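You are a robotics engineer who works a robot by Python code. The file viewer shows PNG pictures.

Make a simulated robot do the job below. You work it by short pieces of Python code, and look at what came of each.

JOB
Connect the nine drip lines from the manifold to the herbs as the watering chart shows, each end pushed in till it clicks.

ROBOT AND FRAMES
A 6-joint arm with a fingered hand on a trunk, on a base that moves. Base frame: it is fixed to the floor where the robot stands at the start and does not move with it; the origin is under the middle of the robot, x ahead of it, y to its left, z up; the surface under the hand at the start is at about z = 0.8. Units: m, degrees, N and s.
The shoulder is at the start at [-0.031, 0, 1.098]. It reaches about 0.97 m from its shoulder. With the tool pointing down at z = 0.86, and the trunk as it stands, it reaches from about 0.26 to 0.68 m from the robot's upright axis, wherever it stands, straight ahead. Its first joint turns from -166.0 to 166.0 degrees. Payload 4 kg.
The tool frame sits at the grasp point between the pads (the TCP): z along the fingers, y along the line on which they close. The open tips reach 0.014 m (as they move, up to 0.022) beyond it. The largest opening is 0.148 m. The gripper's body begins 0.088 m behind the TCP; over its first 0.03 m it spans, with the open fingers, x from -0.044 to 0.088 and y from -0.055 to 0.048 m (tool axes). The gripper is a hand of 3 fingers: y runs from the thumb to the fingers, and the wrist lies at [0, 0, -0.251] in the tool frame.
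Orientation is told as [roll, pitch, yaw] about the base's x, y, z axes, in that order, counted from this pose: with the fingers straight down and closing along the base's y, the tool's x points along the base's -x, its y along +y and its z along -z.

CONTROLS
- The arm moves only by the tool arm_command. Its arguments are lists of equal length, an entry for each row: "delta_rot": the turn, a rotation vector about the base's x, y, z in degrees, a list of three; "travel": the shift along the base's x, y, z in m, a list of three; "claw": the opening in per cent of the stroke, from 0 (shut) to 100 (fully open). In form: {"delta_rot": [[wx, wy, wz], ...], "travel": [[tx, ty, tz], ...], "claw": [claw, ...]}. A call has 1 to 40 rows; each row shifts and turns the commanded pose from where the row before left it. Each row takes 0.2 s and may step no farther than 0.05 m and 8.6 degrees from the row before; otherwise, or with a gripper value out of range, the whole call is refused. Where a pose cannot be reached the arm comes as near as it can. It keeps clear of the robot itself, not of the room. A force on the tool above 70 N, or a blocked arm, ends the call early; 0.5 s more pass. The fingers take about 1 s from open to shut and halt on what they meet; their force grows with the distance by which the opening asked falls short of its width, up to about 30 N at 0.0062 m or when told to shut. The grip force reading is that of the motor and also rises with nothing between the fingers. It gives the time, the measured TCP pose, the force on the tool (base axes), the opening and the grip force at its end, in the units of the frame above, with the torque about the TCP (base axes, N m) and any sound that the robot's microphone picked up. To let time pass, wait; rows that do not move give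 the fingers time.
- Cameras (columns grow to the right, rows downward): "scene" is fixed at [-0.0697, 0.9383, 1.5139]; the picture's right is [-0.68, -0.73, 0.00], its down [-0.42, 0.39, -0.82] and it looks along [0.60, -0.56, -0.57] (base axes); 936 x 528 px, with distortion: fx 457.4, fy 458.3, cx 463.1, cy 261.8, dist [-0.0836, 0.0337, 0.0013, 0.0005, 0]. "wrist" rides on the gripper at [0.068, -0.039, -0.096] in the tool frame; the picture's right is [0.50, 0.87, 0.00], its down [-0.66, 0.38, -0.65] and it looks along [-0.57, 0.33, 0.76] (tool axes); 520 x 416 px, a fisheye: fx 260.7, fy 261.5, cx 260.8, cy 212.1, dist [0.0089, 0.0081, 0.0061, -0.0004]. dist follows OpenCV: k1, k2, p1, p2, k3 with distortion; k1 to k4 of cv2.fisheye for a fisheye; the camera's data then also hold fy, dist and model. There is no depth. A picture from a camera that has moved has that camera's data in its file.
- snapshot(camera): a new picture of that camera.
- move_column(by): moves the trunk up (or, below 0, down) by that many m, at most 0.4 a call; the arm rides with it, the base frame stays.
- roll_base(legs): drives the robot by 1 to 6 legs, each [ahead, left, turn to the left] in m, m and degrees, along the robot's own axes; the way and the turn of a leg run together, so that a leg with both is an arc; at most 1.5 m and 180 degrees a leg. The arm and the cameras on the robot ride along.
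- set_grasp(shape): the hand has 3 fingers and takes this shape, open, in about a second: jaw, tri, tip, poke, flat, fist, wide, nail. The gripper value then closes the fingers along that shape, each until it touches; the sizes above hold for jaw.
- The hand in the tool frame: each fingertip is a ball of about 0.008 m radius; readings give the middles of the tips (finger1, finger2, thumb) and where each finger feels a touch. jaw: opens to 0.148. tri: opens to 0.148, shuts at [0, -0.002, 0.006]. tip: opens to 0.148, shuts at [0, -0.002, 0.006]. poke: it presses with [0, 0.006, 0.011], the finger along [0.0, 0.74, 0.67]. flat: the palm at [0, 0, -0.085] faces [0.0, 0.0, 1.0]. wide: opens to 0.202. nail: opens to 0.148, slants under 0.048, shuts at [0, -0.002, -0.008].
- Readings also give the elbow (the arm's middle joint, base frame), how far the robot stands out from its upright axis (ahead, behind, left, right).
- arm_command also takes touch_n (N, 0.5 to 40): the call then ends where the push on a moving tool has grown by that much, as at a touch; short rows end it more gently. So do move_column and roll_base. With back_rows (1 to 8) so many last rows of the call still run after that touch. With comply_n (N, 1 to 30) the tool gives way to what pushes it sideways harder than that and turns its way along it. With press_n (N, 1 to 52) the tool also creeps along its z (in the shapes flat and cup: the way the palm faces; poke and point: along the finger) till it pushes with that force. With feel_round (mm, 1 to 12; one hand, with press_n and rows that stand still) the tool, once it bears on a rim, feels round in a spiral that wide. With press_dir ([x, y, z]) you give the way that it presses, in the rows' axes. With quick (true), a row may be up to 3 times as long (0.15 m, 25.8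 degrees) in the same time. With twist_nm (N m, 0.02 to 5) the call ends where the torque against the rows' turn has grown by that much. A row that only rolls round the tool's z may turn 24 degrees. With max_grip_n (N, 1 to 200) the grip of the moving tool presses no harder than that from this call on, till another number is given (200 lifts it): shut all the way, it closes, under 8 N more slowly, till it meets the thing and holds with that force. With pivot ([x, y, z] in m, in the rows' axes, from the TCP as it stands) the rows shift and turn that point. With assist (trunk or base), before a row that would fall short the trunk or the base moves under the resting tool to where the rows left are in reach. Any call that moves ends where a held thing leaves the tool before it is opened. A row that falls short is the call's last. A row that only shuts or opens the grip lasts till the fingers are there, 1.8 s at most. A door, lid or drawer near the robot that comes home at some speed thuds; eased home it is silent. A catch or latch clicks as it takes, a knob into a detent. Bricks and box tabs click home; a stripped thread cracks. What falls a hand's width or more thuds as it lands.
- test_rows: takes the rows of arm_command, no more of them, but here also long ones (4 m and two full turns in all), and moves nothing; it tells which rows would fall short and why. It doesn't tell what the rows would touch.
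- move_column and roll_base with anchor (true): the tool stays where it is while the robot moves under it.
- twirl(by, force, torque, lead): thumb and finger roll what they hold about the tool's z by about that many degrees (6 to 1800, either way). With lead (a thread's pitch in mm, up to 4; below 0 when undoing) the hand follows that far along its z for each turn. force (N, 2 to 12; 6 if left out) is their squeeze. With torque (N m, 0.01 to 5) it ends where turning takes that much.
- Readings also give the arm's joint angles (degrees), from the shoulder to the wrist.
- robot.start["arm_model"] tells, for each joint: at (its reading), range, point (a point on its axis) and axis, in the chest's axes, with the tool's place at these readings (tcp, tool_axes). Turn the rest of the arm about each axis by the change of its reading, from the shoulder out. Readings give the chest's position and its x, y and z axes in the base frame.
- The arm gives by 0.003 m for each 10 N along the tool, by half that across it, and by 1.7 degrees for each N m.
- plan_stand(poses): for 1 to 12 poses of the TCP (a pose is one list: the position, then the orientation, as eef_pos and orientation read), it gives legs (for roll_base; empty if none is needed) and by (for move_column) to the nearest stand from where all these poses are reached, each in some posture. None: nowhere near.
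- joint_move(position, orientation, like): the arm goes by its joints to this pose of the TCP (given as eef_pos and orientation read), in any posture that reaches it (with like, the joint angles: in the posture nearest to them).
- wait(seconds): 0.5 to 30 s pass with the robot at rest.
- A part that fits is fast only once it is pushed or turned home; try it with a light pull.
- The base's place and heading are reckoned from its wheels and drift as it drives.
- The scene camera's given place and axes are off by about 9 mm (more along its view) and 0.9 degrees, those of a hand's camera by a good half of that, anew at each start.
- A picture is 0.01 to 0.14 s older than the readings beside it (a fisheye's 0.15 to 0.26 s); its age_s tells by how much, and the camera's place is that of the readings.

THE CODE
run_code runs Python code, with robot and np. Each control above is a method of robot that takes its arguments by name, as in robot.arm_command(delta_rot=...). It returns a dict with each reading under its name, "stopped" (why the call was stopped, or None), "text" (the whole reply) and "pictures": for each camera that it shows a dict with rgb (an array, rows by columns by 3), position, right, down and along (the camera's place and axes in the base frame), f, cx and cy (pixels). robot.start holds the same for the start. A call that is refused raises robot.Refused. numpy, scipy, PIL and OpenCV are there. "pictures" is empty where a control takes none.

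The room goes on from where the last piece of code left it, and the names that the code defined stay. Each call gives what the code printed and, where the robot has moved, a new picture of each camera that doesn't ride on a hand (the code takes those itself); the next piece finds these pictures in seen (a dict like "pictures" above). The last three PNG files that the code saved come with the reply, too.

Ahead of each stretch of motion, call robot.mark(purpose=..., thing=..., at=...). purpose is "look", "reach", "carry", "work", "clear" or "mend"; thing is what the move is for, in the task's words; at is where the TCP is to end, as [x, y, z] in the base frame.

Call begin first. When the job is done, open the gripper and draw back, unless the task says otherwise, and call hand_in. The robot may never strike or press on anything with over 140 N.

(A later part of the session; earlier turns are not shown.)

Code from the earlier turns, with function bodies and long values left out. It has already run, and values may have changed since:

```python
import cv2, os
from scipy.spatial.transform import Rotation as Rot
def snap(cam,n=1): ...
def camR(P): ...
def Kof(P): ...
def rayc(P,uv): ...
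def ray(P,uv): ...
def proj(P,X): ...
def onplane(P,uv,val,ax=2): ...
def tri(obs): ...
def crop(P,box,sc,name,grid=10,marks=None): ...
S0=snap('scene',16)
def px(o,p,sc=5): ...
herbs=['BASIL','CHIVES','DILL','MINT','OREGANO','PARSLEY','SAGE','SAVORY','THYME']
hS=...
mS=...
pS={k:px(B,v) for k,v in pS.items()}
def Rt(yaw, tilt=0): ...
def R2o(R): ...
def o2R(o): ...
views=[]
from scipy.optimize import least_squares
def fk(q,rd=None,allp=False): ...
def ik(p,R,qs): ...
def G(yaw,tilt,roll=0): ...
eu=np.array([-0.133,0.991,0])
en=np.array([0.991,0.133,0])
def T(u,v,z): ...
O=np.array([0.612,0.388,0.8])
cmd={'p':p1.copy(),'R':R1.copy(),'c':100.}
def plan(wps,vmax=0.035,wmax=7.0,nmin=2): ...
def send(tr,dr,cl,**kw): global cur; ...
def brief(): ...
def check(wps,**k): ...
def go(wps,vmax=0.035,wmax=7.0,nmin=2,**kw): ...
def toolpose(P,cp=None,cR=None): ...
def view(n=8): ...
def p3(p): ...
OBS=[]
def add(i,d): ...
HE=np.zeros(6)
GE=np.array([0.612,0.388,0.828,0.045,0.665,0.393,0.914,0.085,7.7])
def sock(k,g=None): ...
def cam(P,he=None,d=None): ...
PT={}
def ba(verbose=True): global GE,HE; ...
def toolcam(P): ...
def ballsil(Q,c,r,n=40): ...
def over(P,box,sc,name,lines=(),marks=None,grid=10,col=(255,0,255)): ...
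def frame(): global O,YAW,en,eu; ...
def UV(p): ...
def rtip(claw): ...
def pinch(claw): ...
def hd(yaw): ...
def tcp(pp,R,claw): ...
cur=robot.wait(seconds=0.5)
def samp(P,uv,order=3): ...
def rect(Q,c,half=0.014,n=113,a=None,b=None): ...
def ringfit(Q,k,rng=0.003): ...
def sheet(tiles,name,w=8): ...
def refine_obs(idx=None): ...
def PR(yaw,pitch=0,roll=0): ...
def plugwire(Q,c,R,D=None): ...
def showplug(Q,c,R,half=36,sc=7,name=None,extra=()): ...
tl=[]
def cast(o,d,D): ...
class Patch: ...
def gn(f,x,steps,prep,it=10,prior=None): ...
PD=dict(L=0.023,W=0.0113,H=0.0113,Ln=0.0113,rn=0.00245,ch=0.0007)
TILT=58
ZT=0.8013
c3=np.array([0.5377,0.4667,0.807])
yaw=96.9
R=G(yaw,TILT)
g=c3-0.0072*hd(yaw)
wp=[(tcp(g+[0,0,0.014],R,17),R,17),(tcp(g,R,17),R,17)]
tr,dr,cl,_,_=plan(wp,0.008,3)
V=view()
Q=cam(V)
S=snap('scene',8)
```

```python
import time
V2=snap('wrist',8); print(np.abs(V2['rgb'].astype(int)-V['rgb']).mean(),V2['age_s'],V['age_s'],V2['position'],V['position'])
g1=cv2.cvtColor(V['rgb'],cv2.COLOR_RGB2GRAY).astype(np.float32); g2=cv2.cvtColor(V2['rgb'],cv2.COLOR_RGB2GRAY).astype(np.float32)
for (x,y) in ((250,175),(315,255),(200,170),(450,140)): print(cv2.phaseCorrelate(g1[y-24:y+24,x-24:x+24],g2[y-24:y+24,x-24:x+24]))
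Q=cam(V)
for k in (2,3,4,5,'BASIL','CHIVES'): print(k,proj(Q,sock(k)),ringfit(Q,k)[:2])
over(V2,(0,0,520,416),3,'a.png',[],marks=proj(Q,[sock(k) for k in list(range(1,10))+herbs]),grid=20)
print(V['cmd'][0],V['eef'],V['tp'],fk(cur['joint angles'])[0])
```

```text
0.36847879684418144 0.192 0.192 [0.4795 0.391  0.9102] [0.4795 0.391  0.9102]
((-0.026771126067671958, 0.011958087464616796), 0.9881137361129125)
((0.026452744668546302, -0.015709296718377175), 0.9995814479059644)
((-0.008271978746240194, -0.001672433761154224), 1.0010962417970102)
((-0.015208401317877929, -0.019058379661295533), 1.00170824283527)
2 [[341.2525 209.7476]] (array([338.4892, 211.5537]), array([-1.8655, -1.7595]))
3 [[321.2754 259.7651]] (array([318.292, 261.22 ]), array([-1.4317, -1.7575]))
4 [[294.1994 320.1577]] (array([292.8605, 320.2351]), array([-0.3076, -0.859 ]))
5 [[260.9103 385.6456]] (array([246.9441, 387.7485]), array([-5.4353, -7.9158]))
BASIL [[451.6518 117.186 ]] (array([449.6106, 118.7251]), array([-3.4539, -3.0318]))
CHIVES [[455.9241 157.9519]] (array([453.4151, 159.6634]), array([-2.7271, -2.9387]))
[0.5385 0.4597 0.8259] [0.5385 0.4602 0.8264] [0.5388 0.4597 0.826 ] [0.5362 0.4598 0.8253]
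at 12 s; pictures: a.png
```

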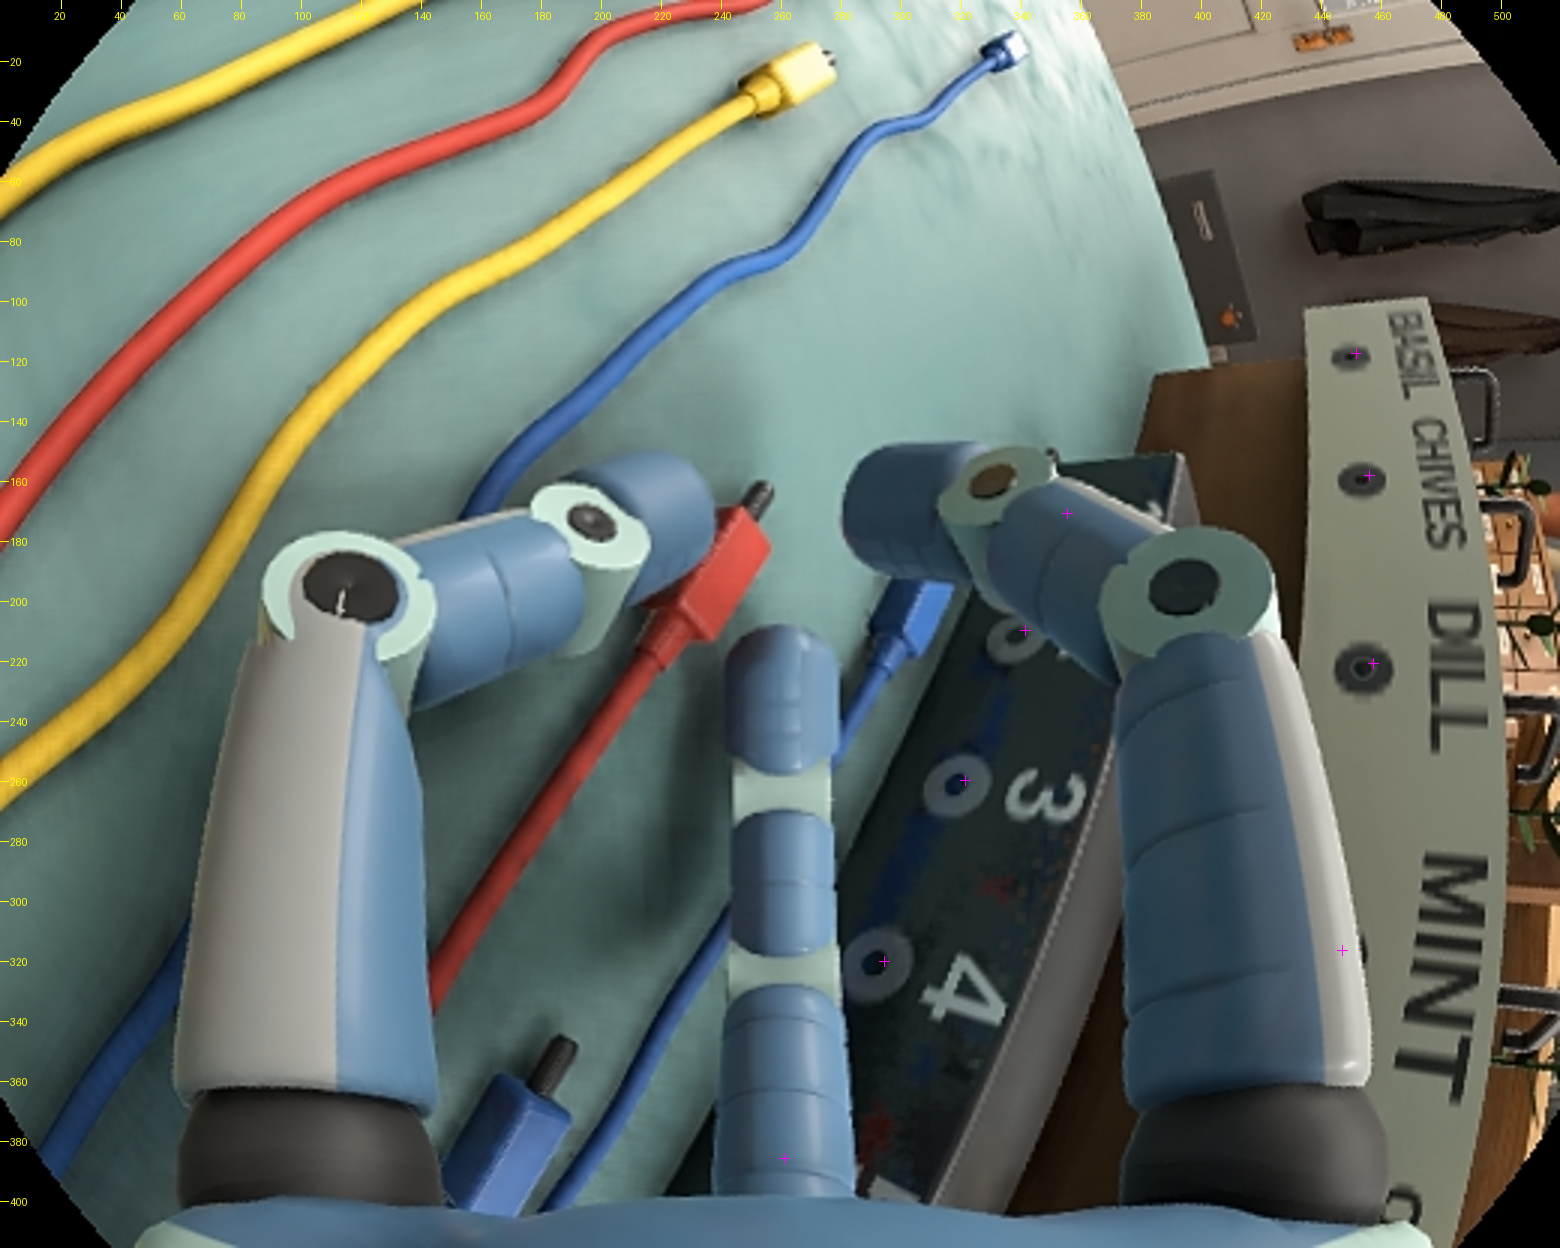

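```python
cur=robot.wait(seconds=0.5); brief()
views.pop(); Vold=V; V=view(); print(V['position'],Vold['position'])
def shift(Pa,Pb,pts):
    g1=cv2.cvtColor(Pa['rgb'],cv2.COLOR_RGB2GRAY).astype(np.float32); g2=cv2.cvtColor(Pb['rgb'],cv2.COLOR_RGB2GRAY).astype(np.float32)
    for (x,y) in pts: print((x,y),np.round(cv2.phaseCorrelate(g1[y-24:y+24,x-24:x+24].copy(),g2[y-24:y+24,x-24:x+24].copy(),cv2.createHanningWindow((48,48),cv2.CV_32F))[0],2))
shift(Vold,V,((250,175),(315,255),(200,170),(450,140)))
Q=cam(V)
for k in (3,'BASIL','CHIVES','DILL'): print(k,proj(Q,sock(k)),ringfit(Q,k)[:2])
over(V,(160,120,360,280),7,'a.png',[ballsil(toolcam(V),t,0.008) for t in V['tips']]+plugwire(Q,c3,PR(yaw)),grid=20)
```

```text
t 12.9 eef [0.5386, 0.4602, 0.8268] err mm [0.1 0.5 0.9] F [-0.5, 0.2, -0.9] M [0.02, 0.03, -0.02] open 0.0249 gf 0.1 
 tips [[0.0178, 0.0098, 0.0062], [-0.0191, 0.0103, 0.0062], [-0.0007, -0.0201, 0.0066]] q [14.1, 53.5, 0.0, 87.8, -116.1, -70.2, 90.7] ['mean force: [0.18, -0.21, -0.41]']
[0.4795 0.391  0.9105] [0.4795 0.391  0.9102]
(250, 175) [ 3.23 -0.52]
(315, 255) [2.68 0.39]
(200, 170) [-0.01 -0.01]
(450, 140) [ 2.2  -0.34]
3 [[320.9171 259.6035]] (array([321.4411, 261.3967]), array([-1.306,  0.946]))
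BASIL [[451.554  117.1758]] (array([451.7014, 118.2622]), array([-2.771 ,  0.0007]))
CHIVES [[455.7527 157.946 ]] (array([455.8719, 159.3123]), array([-2.3082,  0.0278]))
DILL [[456.9991 220.7495]] (array([456.9486, 222.5464]), array([-1.952 ,  0.0059]))
at 13 s; pictures: scene, a.png
```

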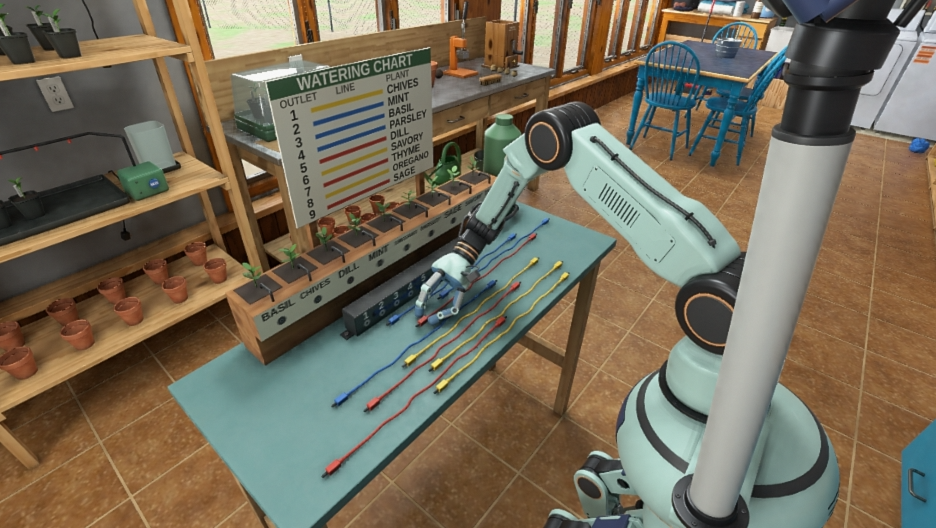

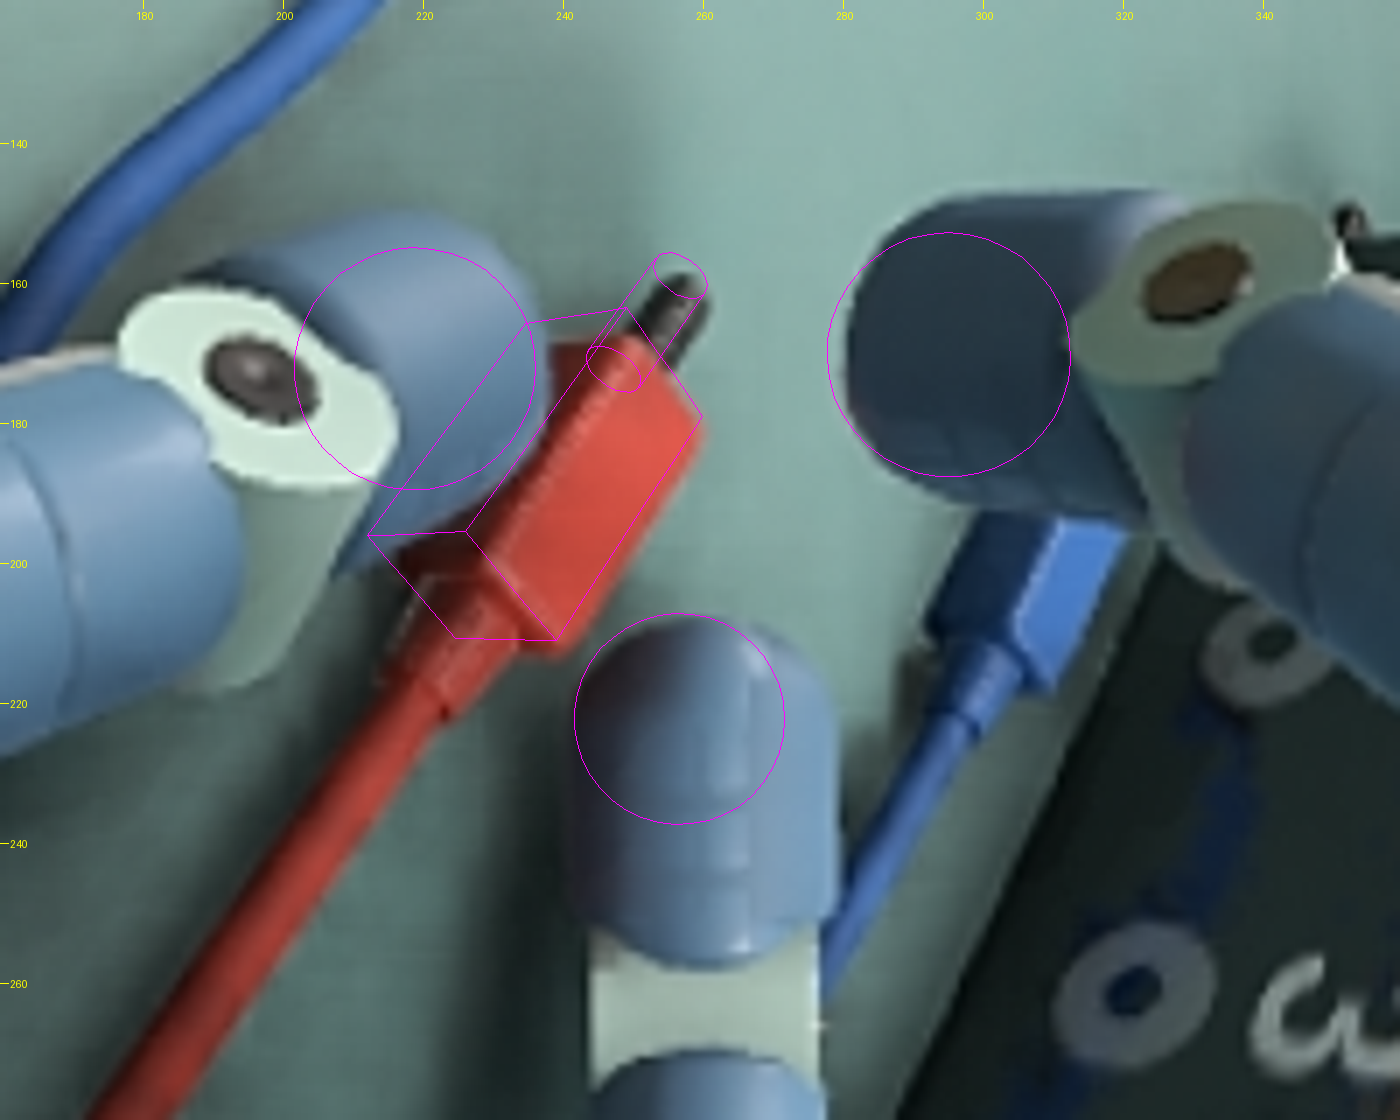

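```python
def polymask(polys,o,sc,dil=1):
    m=np.zeros((416,520),np.uint8)
    for p in polys: cv2.fillPoly(m,[np.round(np.array([px(o,q,sc) for q in p])*8).astype(np.int32)],1,shift=3)
    return cv2.dilate(m,np.ones((2*dil+1,2*dil+1),np.uint8))
OCC17=polymask([[(0,340),(130,290),(200,270),(330,225),(420,210),(490,235),(535,290),(552,380),(545,430),(510,480),(440,525),(380,550),(335,580),(290,660),(240,690),(160,690),(0,760)],[(573,720),(600,655),(660,620),(720,615),(790,645),(838,720),(838,920),(850,2000),(560,2000),(573,920)],[(848,350),(870,260),(930,208),(1000,193),(1150,190),(1400,190),(1400,710),(1260,600),(1200,580),(1145,520),(970,508),(890,470)]],(160,120),7)
OCC17|=polymask([[(175,1250),(215,650),(270,540),(400,540),(440,1120),(440,1250)],[(1040,460),(1250,530),(1370,1000),(1390,1250),(1120,1250),(1110,690),(960,520)]],(0,0),3)
def fit2d(Q,c,R,occ=None):
    d=c-Q['position']; d/=np.linalg.norm(d); a=np.cross(d,[0,1,0.1]); a/=np.linalg.norm(a); b=np.cross(d,a); p=Patch(Q,c,R,occ,m=9)
    un=lambda x:(c+(x[0]*a+x[1]*b)*1e-3,R,PD)
    x,sd,rms=gn(lambda x:p.res(*un(x)),[0,0],[.25,.25],lambda x:p.prep(*un(x)),it=12); return un(x)[0],rms
PT['c3L']=c3.copy(); PT['c2L']=np.array([0.578,0.368,0.8068]); PT['c1L']=np.array([0.5855,0.5125,0.8068])
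OBS[:]=[o for o in OBS if not (isinstance(o[1],str) and o[1][0]=='t' and o[0]>0 and o[1] in('t1L','t2L','t3L')) and not (o[1] in('t1L','t2L','t3L'))]
tl=[]
for k,i in (('c3L',1),('c3L',2),('c3L',4),('c2L',1),('c2L',2),('c1L',1),('c1L',2),('c2L',4)):
    Q=cam(views[i]); c,rms=fit2d(Q,PT[k],PR(96.9),OCC17 if i==4 else None); OBS.append([i,k,proj(Q,c)[0],0.6 if (k,i)!=('c2L',4) else 1.5]); tl.append(showplug(Q,c,PR(96.9),sc=5))
sheet(tl,'a.png',4)
Q=cam(V)
for k in (3,'BASIL','CHIVES','DILL'): OBS.append([4,k,ringfit(Q,k)[0],0.4])
for i in (0,1,2): views[i]['sig']=3.0
import inspect
def ba(verbose=True):
    global HE,GE
    ids=sorted({o[0] for o in OBS}); fk_=sorted({o[1] for o in OBS if isinstance(o[1],str) and o[1] not in herbs})
    x0=np.r_[HE,GE,np.ravel([views[i].get('d',np.zeros(6)) for i in ids]),np.ravel([PT[k] for k in fk_])]; n=15+6*len(ids)
    by={i:[o for o in OBS if o[0]==i] for i in ids}; sg=np.array([views[i].get('sig',1.) for i in ids])[:,None]*np.r_[[0.0005]*3,[0.0018]*3]
    def f(x,split=False):
        r=[]
        for j,i in enumerate(ids):
            Q=cam(views[i],x[:6],x[15+6*j:21+6*j]); X=[x[n+3*fk_.index(o[1]):][:3] if o[1] in fk_ else sock(o[1],x[6:15]) for o in by[i]]
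            r.append(((proj(Q,X)-np.array([o[2] for o in by[i]]))/np.array([o[3] for o in by[i]])[:,None]*2).ravel())
        if split: return r
        zs=np.array([x[n+3*j+2] for j,k in enumerate(fk_) if k[0]=='c'])
        return np.r_[np.concatenate(r),x[:3]/0.004,x[3:6]/0.008,(x[15:n].reshape(-1,6)/sg).ravel(),(zs-zs.mean())/0.0002,(zs.mean()-ZC[0])/ZC[1]]
    s=least_squares(f,x0,x_scale='jac',loss='soft_l1',f_scale=2); x=s.x; HE=x[:6]; GE=x[6:15]
    for j,i in enumerate(ids): views[i]['d']=x[15+6*j:21+6*j]
    for j,k in enumerate(fk_): PT[k]=x[n+3*j:n+3*j+3]
    sd=np.sqrt(np.diag(np.linalg.inv(s.jac.T@s.jac))); frame()
    if verbose:
        print('HE',(HE[:3]*1e3).round(2),np.degrees(HE[3:]).round(2),'sd',(sd[:3]*1e3).round(2),np.degrees(sd[3:6]).round(2)); print('GE',GE,'\nsd',(sd[6:15]*1e3).round(2))
        for i,r in list(zip(ids,f(x,True)))[-8:]: print(i,'rms',np.sqrt((r**2).mean()).round(2),(views[i]['d'][:3]*1e3).round(1),np.degrees(views[i]['d'][3:]).round(2))
ZC=(0.806,0.004)
ba(); print(PT)
Q=cam(V); tw=V['tips']@Q['tR2'].T+Q['tp2']; print('tips in plug frame',(tw-PT['c3L'])@PR(96.9)*1e3)
```

```text
HE [-3.91  3.55  1.34] [0.07 0.11 0.3 ] sd [1.72 1.05 1.44] [0.21 0.17 0.26]
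GE [0.6241 0.3937 0.823  0.045  0.6756 0.3997 0.9092 0.085  6.8312] 
sd [  1.19   1.11   2.1    0.23   1.29   1.28   2.04   0.39 309.03]
0 rms 0.19 [0.2 0.5 0.2] [-0.02 -0.1   0.01]
1 rms 0.25 [0.  0.  1.1] [-0.04 -0.15  0.57]
2 rms 0.27 [ 0.7 -0.7 -0.4] [ 0.07 -0.11 -0.06]
3 rms 0.19 [ 0.4 -0.1 -0.1] [-0.04  0.02 -0.05]
4 rms 0.26 [-0.6  0.1  0. ] [0.03 0.   0.01]
{'t1L': array([0.5818, 0.5338, 0.8084]), 't2L': array([0.5756, 0.3897, 0.8062]), 't3L': array([0.5347, 0.4885, 0.8084]), 't4R': array([0.53  , 0.2345, 0.8072]), 't8R': array([0.4217, 0.3182, 0.8087]), 'c3L': array([0.5389, 0.4673, 0.8063]), 'c2L': array([0.5788, 0.3682, 0.8063]), 'c1L': array([0.5862, 0.513 , 0.8063])}
tips in plug frame [[  8.632    1.8944  33.856 ]
 [ -8.2004 -16.977    6.9784]
 [ -7.4562  18.5497   7.3949]]
at 13 s; pictures: a.png
```

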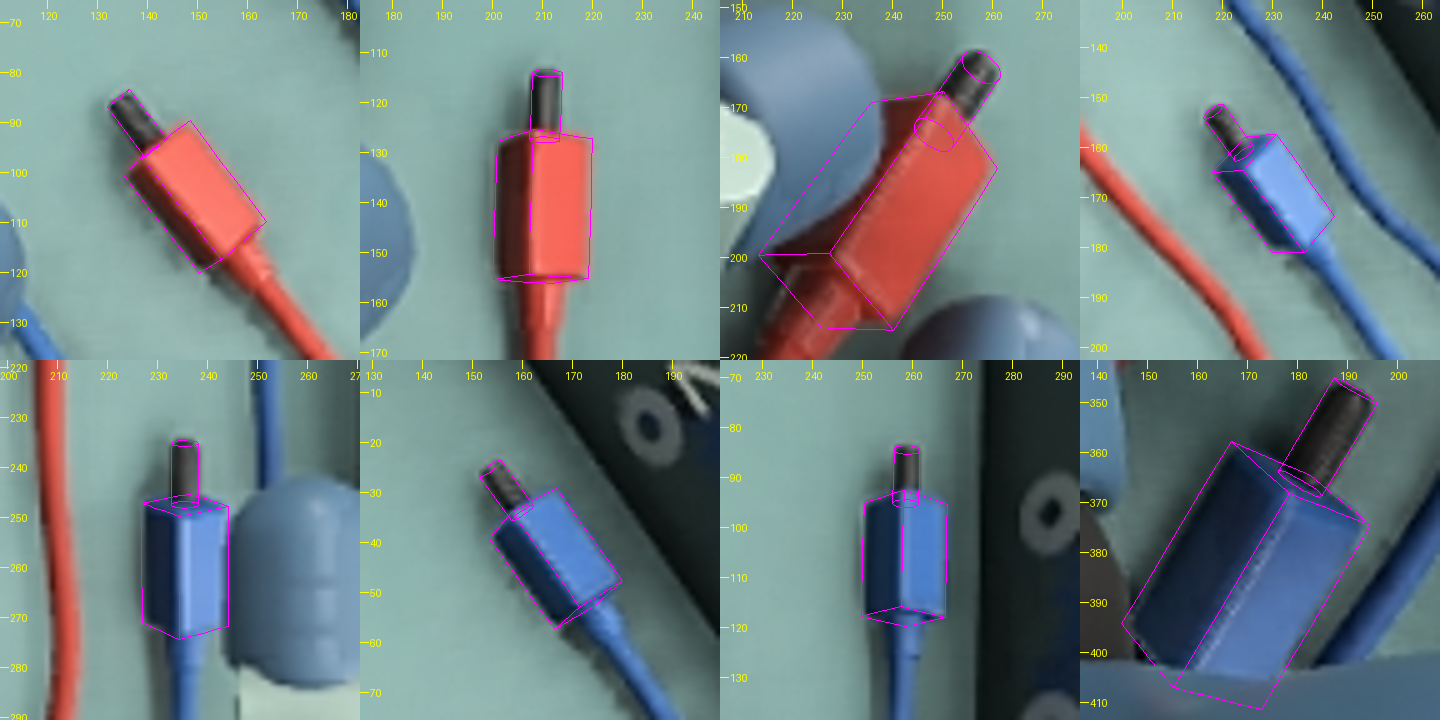

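```python
def rows(d,n,claw=None,rot=None,**kw):
    claw=cmd['c'] if claw is None else claw
    send(np.tile(np.array(d,float)/n,(n,1)),np.tile(np.zeros(3) if rot is None else np.array(rot,float)/n,(n,1)),np.full(n,float(claw)),**kw); brief(); return cur
def settle(t=0.5):
    global cur
    cur=robot.wait(seconds=t); brief()
rows(PR(96.9)@[0,-0.0010,-0.008],10,touch_n=2)
settle(); V=view(); Q=cam(V); tw=V['tips']@Q['tR2'].T+Q['tp2']; print(tw,'\ntips in plug frame',(tw-PT['c3L'])@PR(96.9)*1e3)
over(V,(160,120,360,280),7,'a.png',[ballsil(toolcam(V),t,0.008) for t in V['tips']]+plugwire(Q,PT['c3L'],PR(yaw)),grid=20)
```

```text
t 15.5 eef [0.5389, 0.4592, 0.8209] err mm [0. 0. 0.] F [-0.1, 0.0, 0.2] M [-0.03, 0.02, 0.02] open 0.0245 gf 0.1 
 tips [[0.0178, 0.0098, 0.0062], [-0.0178, 0.0113, 0.006], [-0.0007, -0.0201, 0.0066]] q [14.2, 54.4, 0.0, 87.2, -116.0, -70.2, 90.5] ['touch: [-, -, [-0.0049, -0.0222, 0.0149]]', "joints allow a turn about the tool's z of: [80.0, -260.0]", "stopped in row 10: the force on the tool changed by as much as was asked; the commanded pose now lies on the row's line, as far along as the tool got"]
t 16.0 eef [0.539, 0.4592, 0.821] err mm [0.1 0.  0.1] F [0.9, -0.3, 1.5] M [-0.03, 0.02, -0.02] open 0.0244 gf 0.1 
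 tips [[0.0178, 0.0098, 0.0062], [-0.0178, 0.0113, 0.006], [-0.0007, -0.0201, 0.0066]] q [14.2, 54.4, 0.0, 87.2, -116.0, -70.2, 90.5] ['mean force: [0.92, 0.32, 1.27]', 'touch: [-, -, [-0.0052, -0.0222, 0.0152]]']
[[0.5368 0.4753 0.8343]
 [0.5576 0.4615 0.8089]
 [0.5221 0.4573 0.8079]] 
tips in plug frame [[  8.2296   1.1578  28.0124]
 [ -7.9491 -17.9046   2.6248]
 [ -7.8531  17.8389   1.5642]]
at 16 s; pictures: scene, a.png
```

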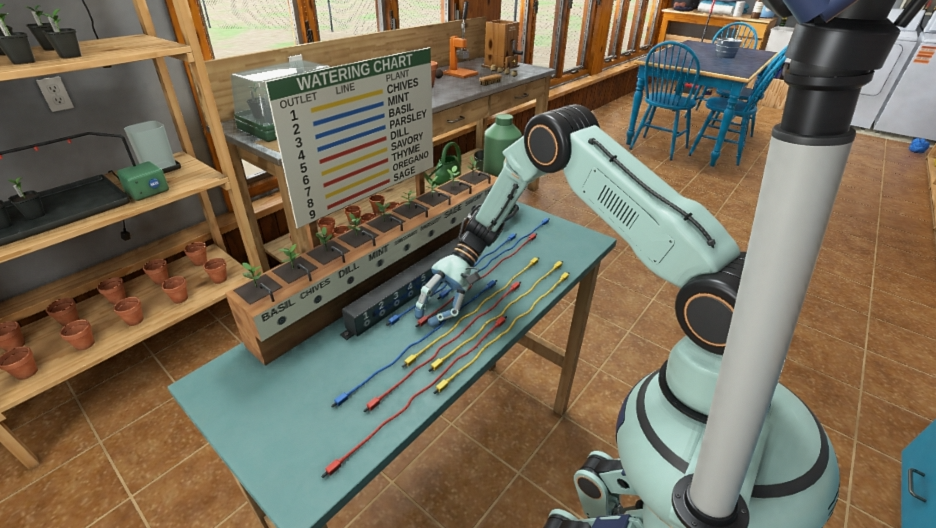

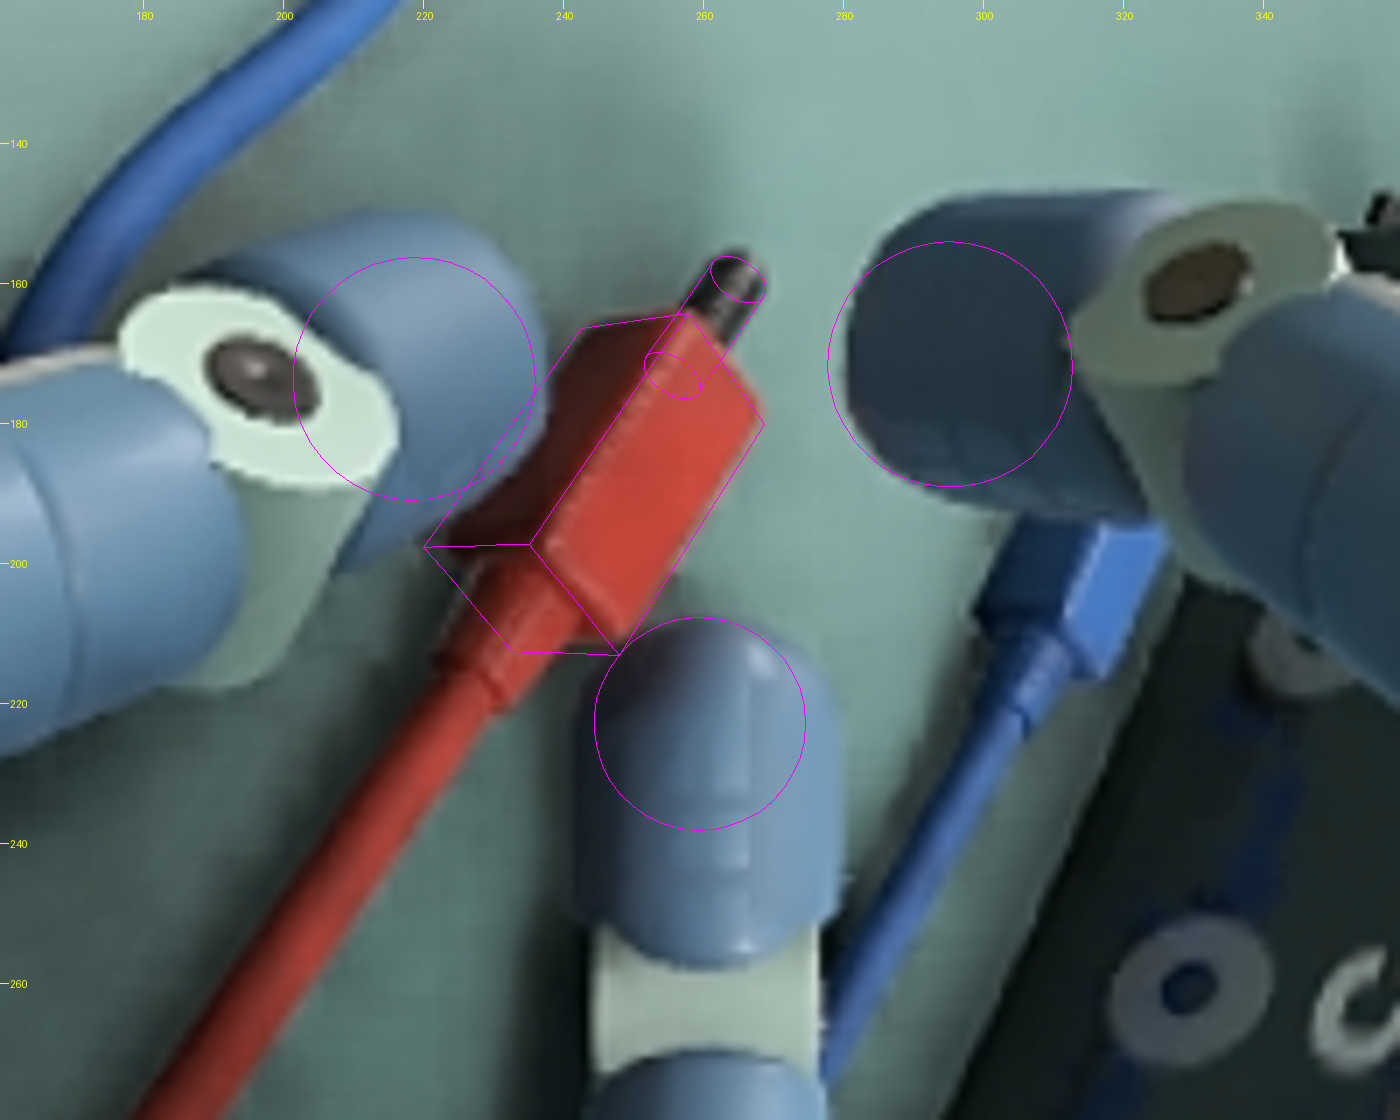

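```python
ZT=0.800
send([[0,0,-0.0006],[0,0,-0.0006],[0,0,0],[0,0,0]],np.zeros((4,3)),[13.5,10,0,0],max_grip_n=15); brief()
settle(); V=view(); Q=cam(V); tw=V['tips']@Q['tR2'].T+Q['tp2']; print(tw,'\ntips in plug frame',(tw-PT['c3L'])@PR(96.9)*1e3)
over(V,(160,120,360,280),7,'a.png',[ballsil(toolcam(V),t,0.008) for t in V['tips']]+plugwire(Q,PT['c3L'],PR(yaw)),grid=20)
S=snap('scene',8); crop(S,(395,260,495,340),10,'b.png')
```

```text
t 17.6 eef [0.5389, 0.4596, 0.8191] err mm [ 0.   0.4 -0.6] F [-0.7, -0.4, 0.8] M [-0.01, -0.01, -0.01] open 0.0149 gf 10.1 
 tips [[0.0033, 0.0005, -0.0001], [-0.0095, 0.0069, 0.0035], [0.0002, -0.0132, 0.0051]] q [14.1, 54.6, 0.0, 87.0, -115.9, -70.1, 90.5] ['mean force: [0.03, -0.43, 0.18]', 'touch: [[-0.0019, 0.0022, 0.0076], [-0.0069, 0.002, 0.004], [-0.0015, -0.0074, 0.0041]]', "joints allow a turn about the tool's z of: [80.0, -260.0]"]
t 18.1 eef [0.5389, 0.4596, 0.8191] err mm [ 0.   0.4 -0.6] F [-0.1, 0.8, -0.4] M [0.02, -0.04, -0.01] open 0.0149 gf 10.9 
 tips [[0.0017, 0.0008, -0.0008], [-0.0104, 0.0069, 0.0038], [-0.0002, -0.014, 0.0047]] q [14.1, 54.6, 0.0, 87.0, -115.9, -70.1, 90.5] ['mean force: [0.34, -0.11, -0.02]', 'touch: [[-0.0027, 0.0009, 0.0057], [-0.0064, 0.0022, 0.005], [-0.0018, -0.0094, 0.0044]]']
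[[0.5387 0.4596 0.8214]
 [0.55   0.4609 0.8127]
 [0.527  0.4581 0.8108]] 
tips in plug frame [[ -7.5637   1.0988  15.0771]
 [ -7.6348 -10.2375   6.3442]
 [ -7.688   12.9618   4.4868]]
at 18 s; pictures: scene, a.png, b.png
```

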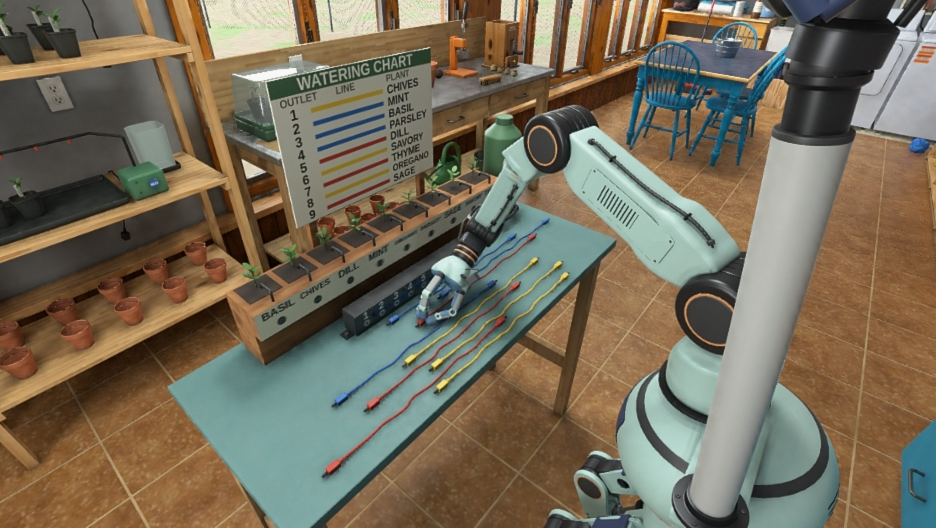

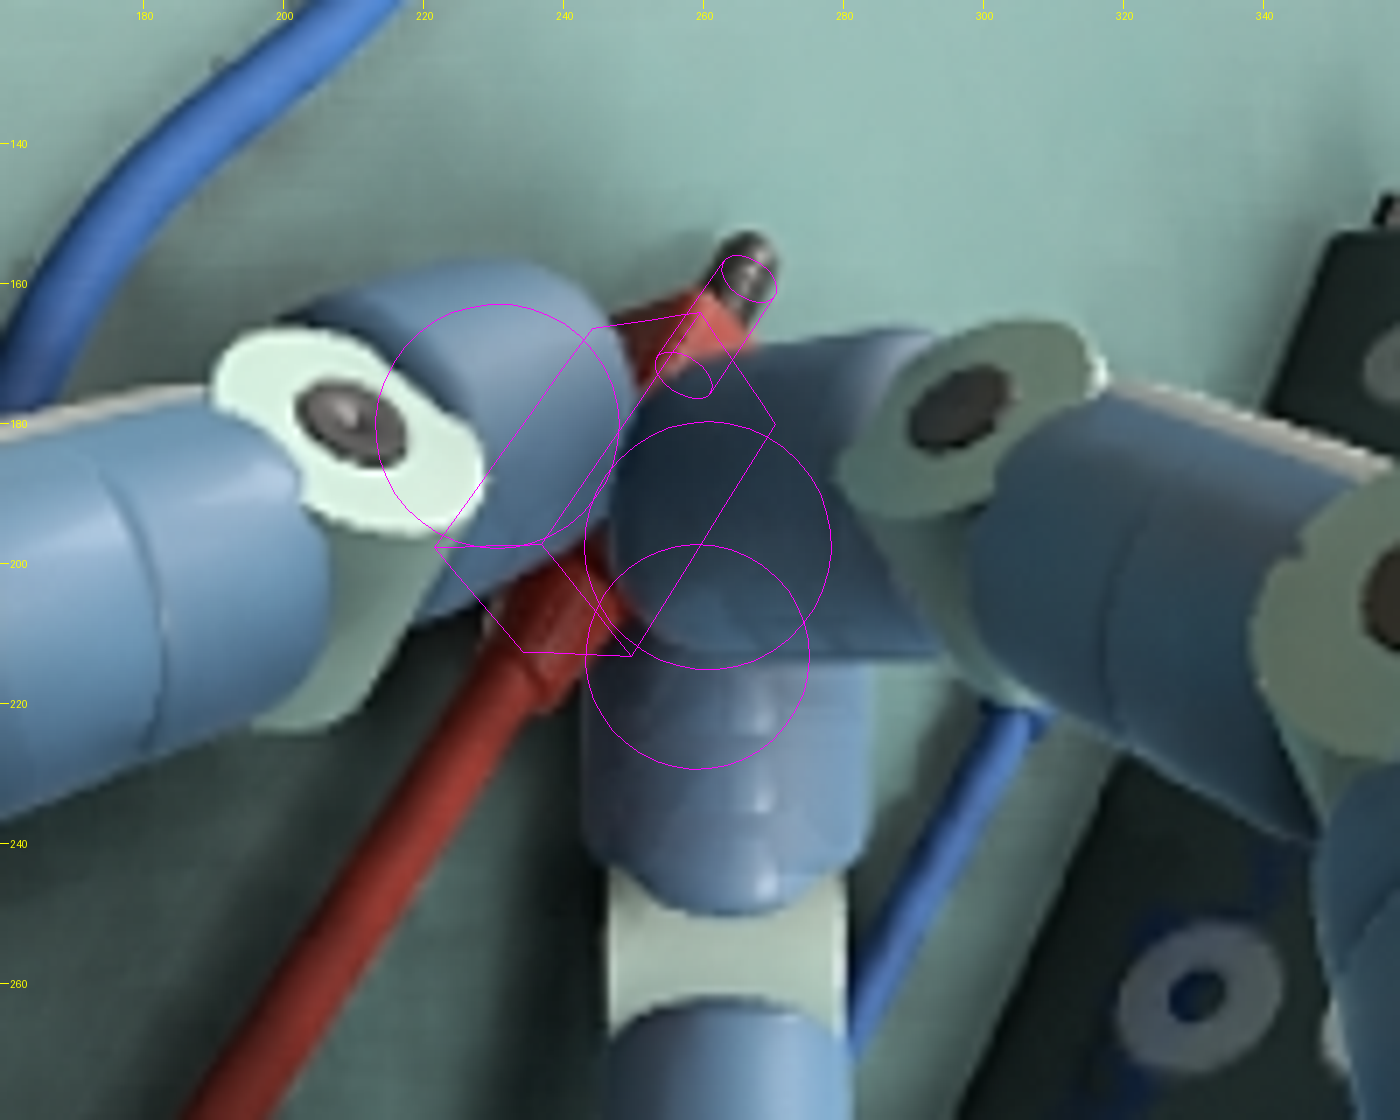

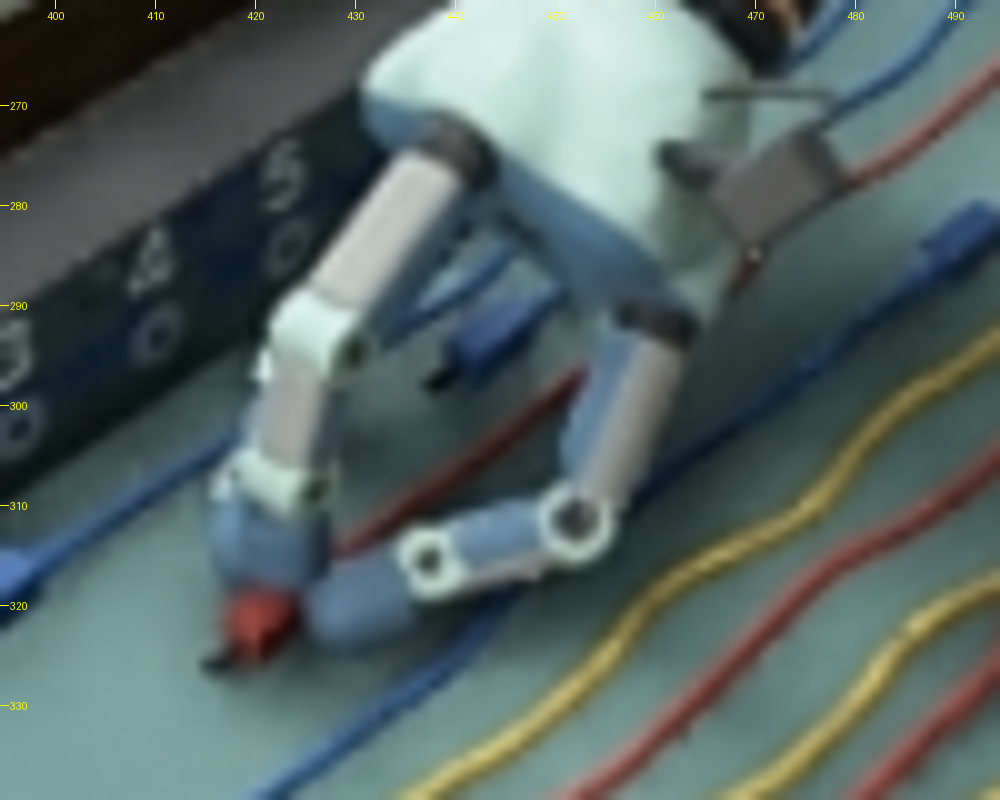

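```python
Q0=cam(views[0]);Q1=cam(views[1]);Q2=cam(views[2]);Q4=cam(views[4])
def uvp(Q,p,z): return [UV(x).round(4) for x in onplane(Q,[p3(q) for q in p],z)]
def onv(Q,p,v):
    d=ray(Q,[p3(q) for q in p]); t=((O-v*en-Q['position'])@en)/(d@en); return [UV(x).round(4) for x in Q['position']+d*t[:,None]]
print('manifold face',onv(Q2,[(824,126),(945,76),(945,400)],0),onv(Q1,[(945,722),(1030,738)],0))
print('planter face v',UV(sock('OREGANO')),onv(Q4,[(1305,308),(1428,298)],-0.0517),onv(Q1,[(1178,848)],-0.0517),onv(Q0,[(107,325),(40,368)],-0.0517))
print('hose bend',UV(tri([(Q0,p3((90,247))),(Q1,p3((1105,884)))])[0]),UV(tri([(Q0,p3((77,272))),(Q1,p3((1123,873)))])[0]))
print('base',uvp(Q0,[(180,315),(1043,712)],0.8),uvp(Q1,[(1078,785)],0.8))
print('1R',uvp(Q0,[(250,203)],0.807),uvp(Q1,[(1007,882)],0.807),'2R',uvp(Q0,[(102,108)],0.807),uvp(Q1,[(1043,992)],0.807),'3R',uvp(Q0,[(219,121)],0.807))
print('table',uvp(Q0,[(1095,795),(1290,640),(845,0),(1210,330),(35,275),(50,100)],0.8))
print('bottle',uvp(Q0,[(140,305),(110,262)],0.8))
print('chart',onv(Q0,[(310,742)],-0.17))
# scene camera pose from the sockets and plugs
SO=[(sock(k),hS[k]) for k in herbs]+[(sock(k),mS[k]) for k in range(1,10)]+[(PT['c'+k]+[0,0,.001],pS[k]) for k in('1L','2L','3L')]
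for k,p in {'1R':(250,203),'2R':(102,108),'3R':(219,121),'4R':(594,202),'5R':(383,62),'6R':(581,101),'8R':(826,135),'4L':(1158,547),'5L':(1041,415),'6L':(1176,476),'7L':(1057,338),'9L':(1136,313)}.items(): SO.append((onplane(Q0,p3(p),0.807)[0],pS[k]))
def scam(x,P=None):
    Q=dict(S0 if P is None else P); Q['position']=S0['position']+x[:3]; Q['right'],Q['down'],Q['along']=(Rot.from_rotvec(x[3:]).as_matrix()@camR(S0)).T; return Q
s=least_squares(lambda x:np.r_[(proj(scam(x),[a for a,b in SO])-[b for a,b in SO]).ravel()/0.4,x[:3]/0.02],np.zeros(6),loss='soft_l1'); SX=s.x; print(SX,np.sqrt((s.fun**2).mean())*0.4)
def scene(n=8): return scam(SX,snap('scene',n))
SC0=scam(SX)
for k in pS: print(k,UV(onplane(SC0,pS[k],0.807)[0]).round(3),end='; ')
print(); print([UV(x).round(3) for x in onplane(SC0,[(168,387),(616,240),(280,528),(325,524)],0.8)])
```

```text
manifold face [array([ 0.206 , -0.    ,  0.0036]), array([0.2059, 0.    , 0.0575]), array([0.0953, 0.    , 0.0547])] [array([-0.2049, -0.    ,  0.0043]), array([-0.2041, -0.    ,  0.0549])]
planter face v [-0.0002 -0.0519  0.1092] [array([ 0.3895, -0.0517,  0.0867]), array([ 0.3875, -0.0517,  0.1486])] [array([-0.3914, -0.0517,  0.0884])] [array([-0.3887, -0.0517,  0.0892]), array([-0.3879, -0.0517,  0.1528])]
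hose bend [-0.4689 -0.0451  0.0208] [-0.471  -0.0603  0.0308]
base [array([-0.3909, -0.0818,  0.    ]), array([ 0.3923, -0.0778,  0.    ])] [array([-0.3887, -0.0807,  0.    ])]
1R [array([-0.3447,  0.0233,  0.007 ])] [array([-0.3419,  0.0232,  0.007 ])] 2R [array([-0.4874,  0.0488,  0.007 ])] [array([-0.4843,  0.0489,  0.007 ])] 3R [array([-0.3844,  0.068 ,  0.007 ])]
table [array([ 0.5376, -0.1418,  0.    ]), array([0.5512, 0.1178, 0.    ]), array([-0.0625,  0.2843,  0.    ]), array([0.249 , 0.2595, 0.    ]), array([-0.5467, -0.1014,  0.    ]), array([-0.5469,  0.0388,  0.    ])]
bottle [array([-0.4305, -0.0879,  0.    ]), array([-0.4651, -0.0639,  0.    ])]
chart [array([-0.147 , -0.17  ,  0.2152])]
[-0.016  -0.0073 -0.0072 -0.001   0.0047 -0.0029] 0.2404262408914838
1L [0.123 0.023 0.007]; 1R [-0.344  0.023  0.007]; 2L [-0.02   0.047  0.007]; 2R [-0.488  0.048  0.007]; 3L [0.082 0.075 0.007]; 3R [-0.383  0.068  0.007]; 4L [0.341 0.11  0.007]; 4R [-0.127  0.112  0.007]; 5L [0.185 0.139 0.007]; 5R [-0.283  0.139  0.007]; 6L [0.308 0.164 0.007]; 6R [-0.159  0.163  0.007]; 7L [0.158 0.189 0.007]; 7R [-0.309  0.198  0.007]; 8L [0.437 0.212 0.007]; 8R [-0.031  0.21   0.007]; 9L [0.193 0.234 0.007]; 9R [-0.275  0.237  0.007]; 
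[array([ 0.549, -0.177, -0.   ]), array([-0.537,  0.263,  0.   ]), array([0.55 , 0.229, 0.   ]), array([0.502, 0.276, 0.   ])]
at 18 s; pictures: none, as the robot has not moved
```

```python
Vg=views[-1]
robot.mark(purpose='carry',thing='red drip line to outlet 7',at=(sock(7)-0.03*en+[0,0,0.012]).tolist())
go([(cmd['p']+[0,0,0.035]-0.008*eu,cmd['R'],0)],vmax=0.012); settle()
V=view(); shift(Vg,V,((265,160),(235,212),(200,180),(300,190)))
crop(V,(160,120,360,280),7,'a.png',20); S=scene(); crop(S,(395,245,515,335),10,'b.png')
```

```text
t 19.3 eef [0.5416, 0.451, 0.8531] err mm [ 1.7 -0.3 -1.6] F [-0.4, -0.3, -0.4] M [-0.01, 0.01, 0.03] open 0.0149 gf 13.1 
 tips [[0.0013, -0.0004, -0.0009], [-0.0098, 0.0057, 0.0039], [-0.0002, -0.014, 0.0047]] q [15.1, 50.6, 0.0, 88.5, -117.4, -71.8, 92.6] ['touch: [[-0.0047, 0.0008, 0.0059], [-0.0078, 0.0014, 0.0035], [-0.0016, -0.0091, 0.006]]', "joints allow a turn about the tool's z of: [80.0, -260.0]"]
t 19.8 eef [0.5417, 0.4512, 0.8533] err mm [ 1.8 -0.1 -1.4] F [0.1, 0.1, -0.1] M [0.02, -0.01, 0.03] open 0.0148 gf 13.8 
 tips [[0.0013, -0.0004, -0.0009], [-0.0098, 0.0057, 0.0039], [-0.0002, -0.014, 0.0047]] q [15.1, 50.6, 0.0, 88.4, -117.4, -71.9, 92.7] ['mean force: [0.46, -0.03, -0.05]', 'touch: [[-0.0047, 0.0001, 0.0056], [-0.0082, 0.0007, 0.0042], [-0.002, -0.0098, 0.005]]']
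(265, 160) [-1.99  0.53]
(235, 212) [-6.9  -0.48]
(200, 180) [-0.87 -0.76]
(300, 190) [-4.21  2.56]
at 20 s; pictures: scene, a.png, b.png
```

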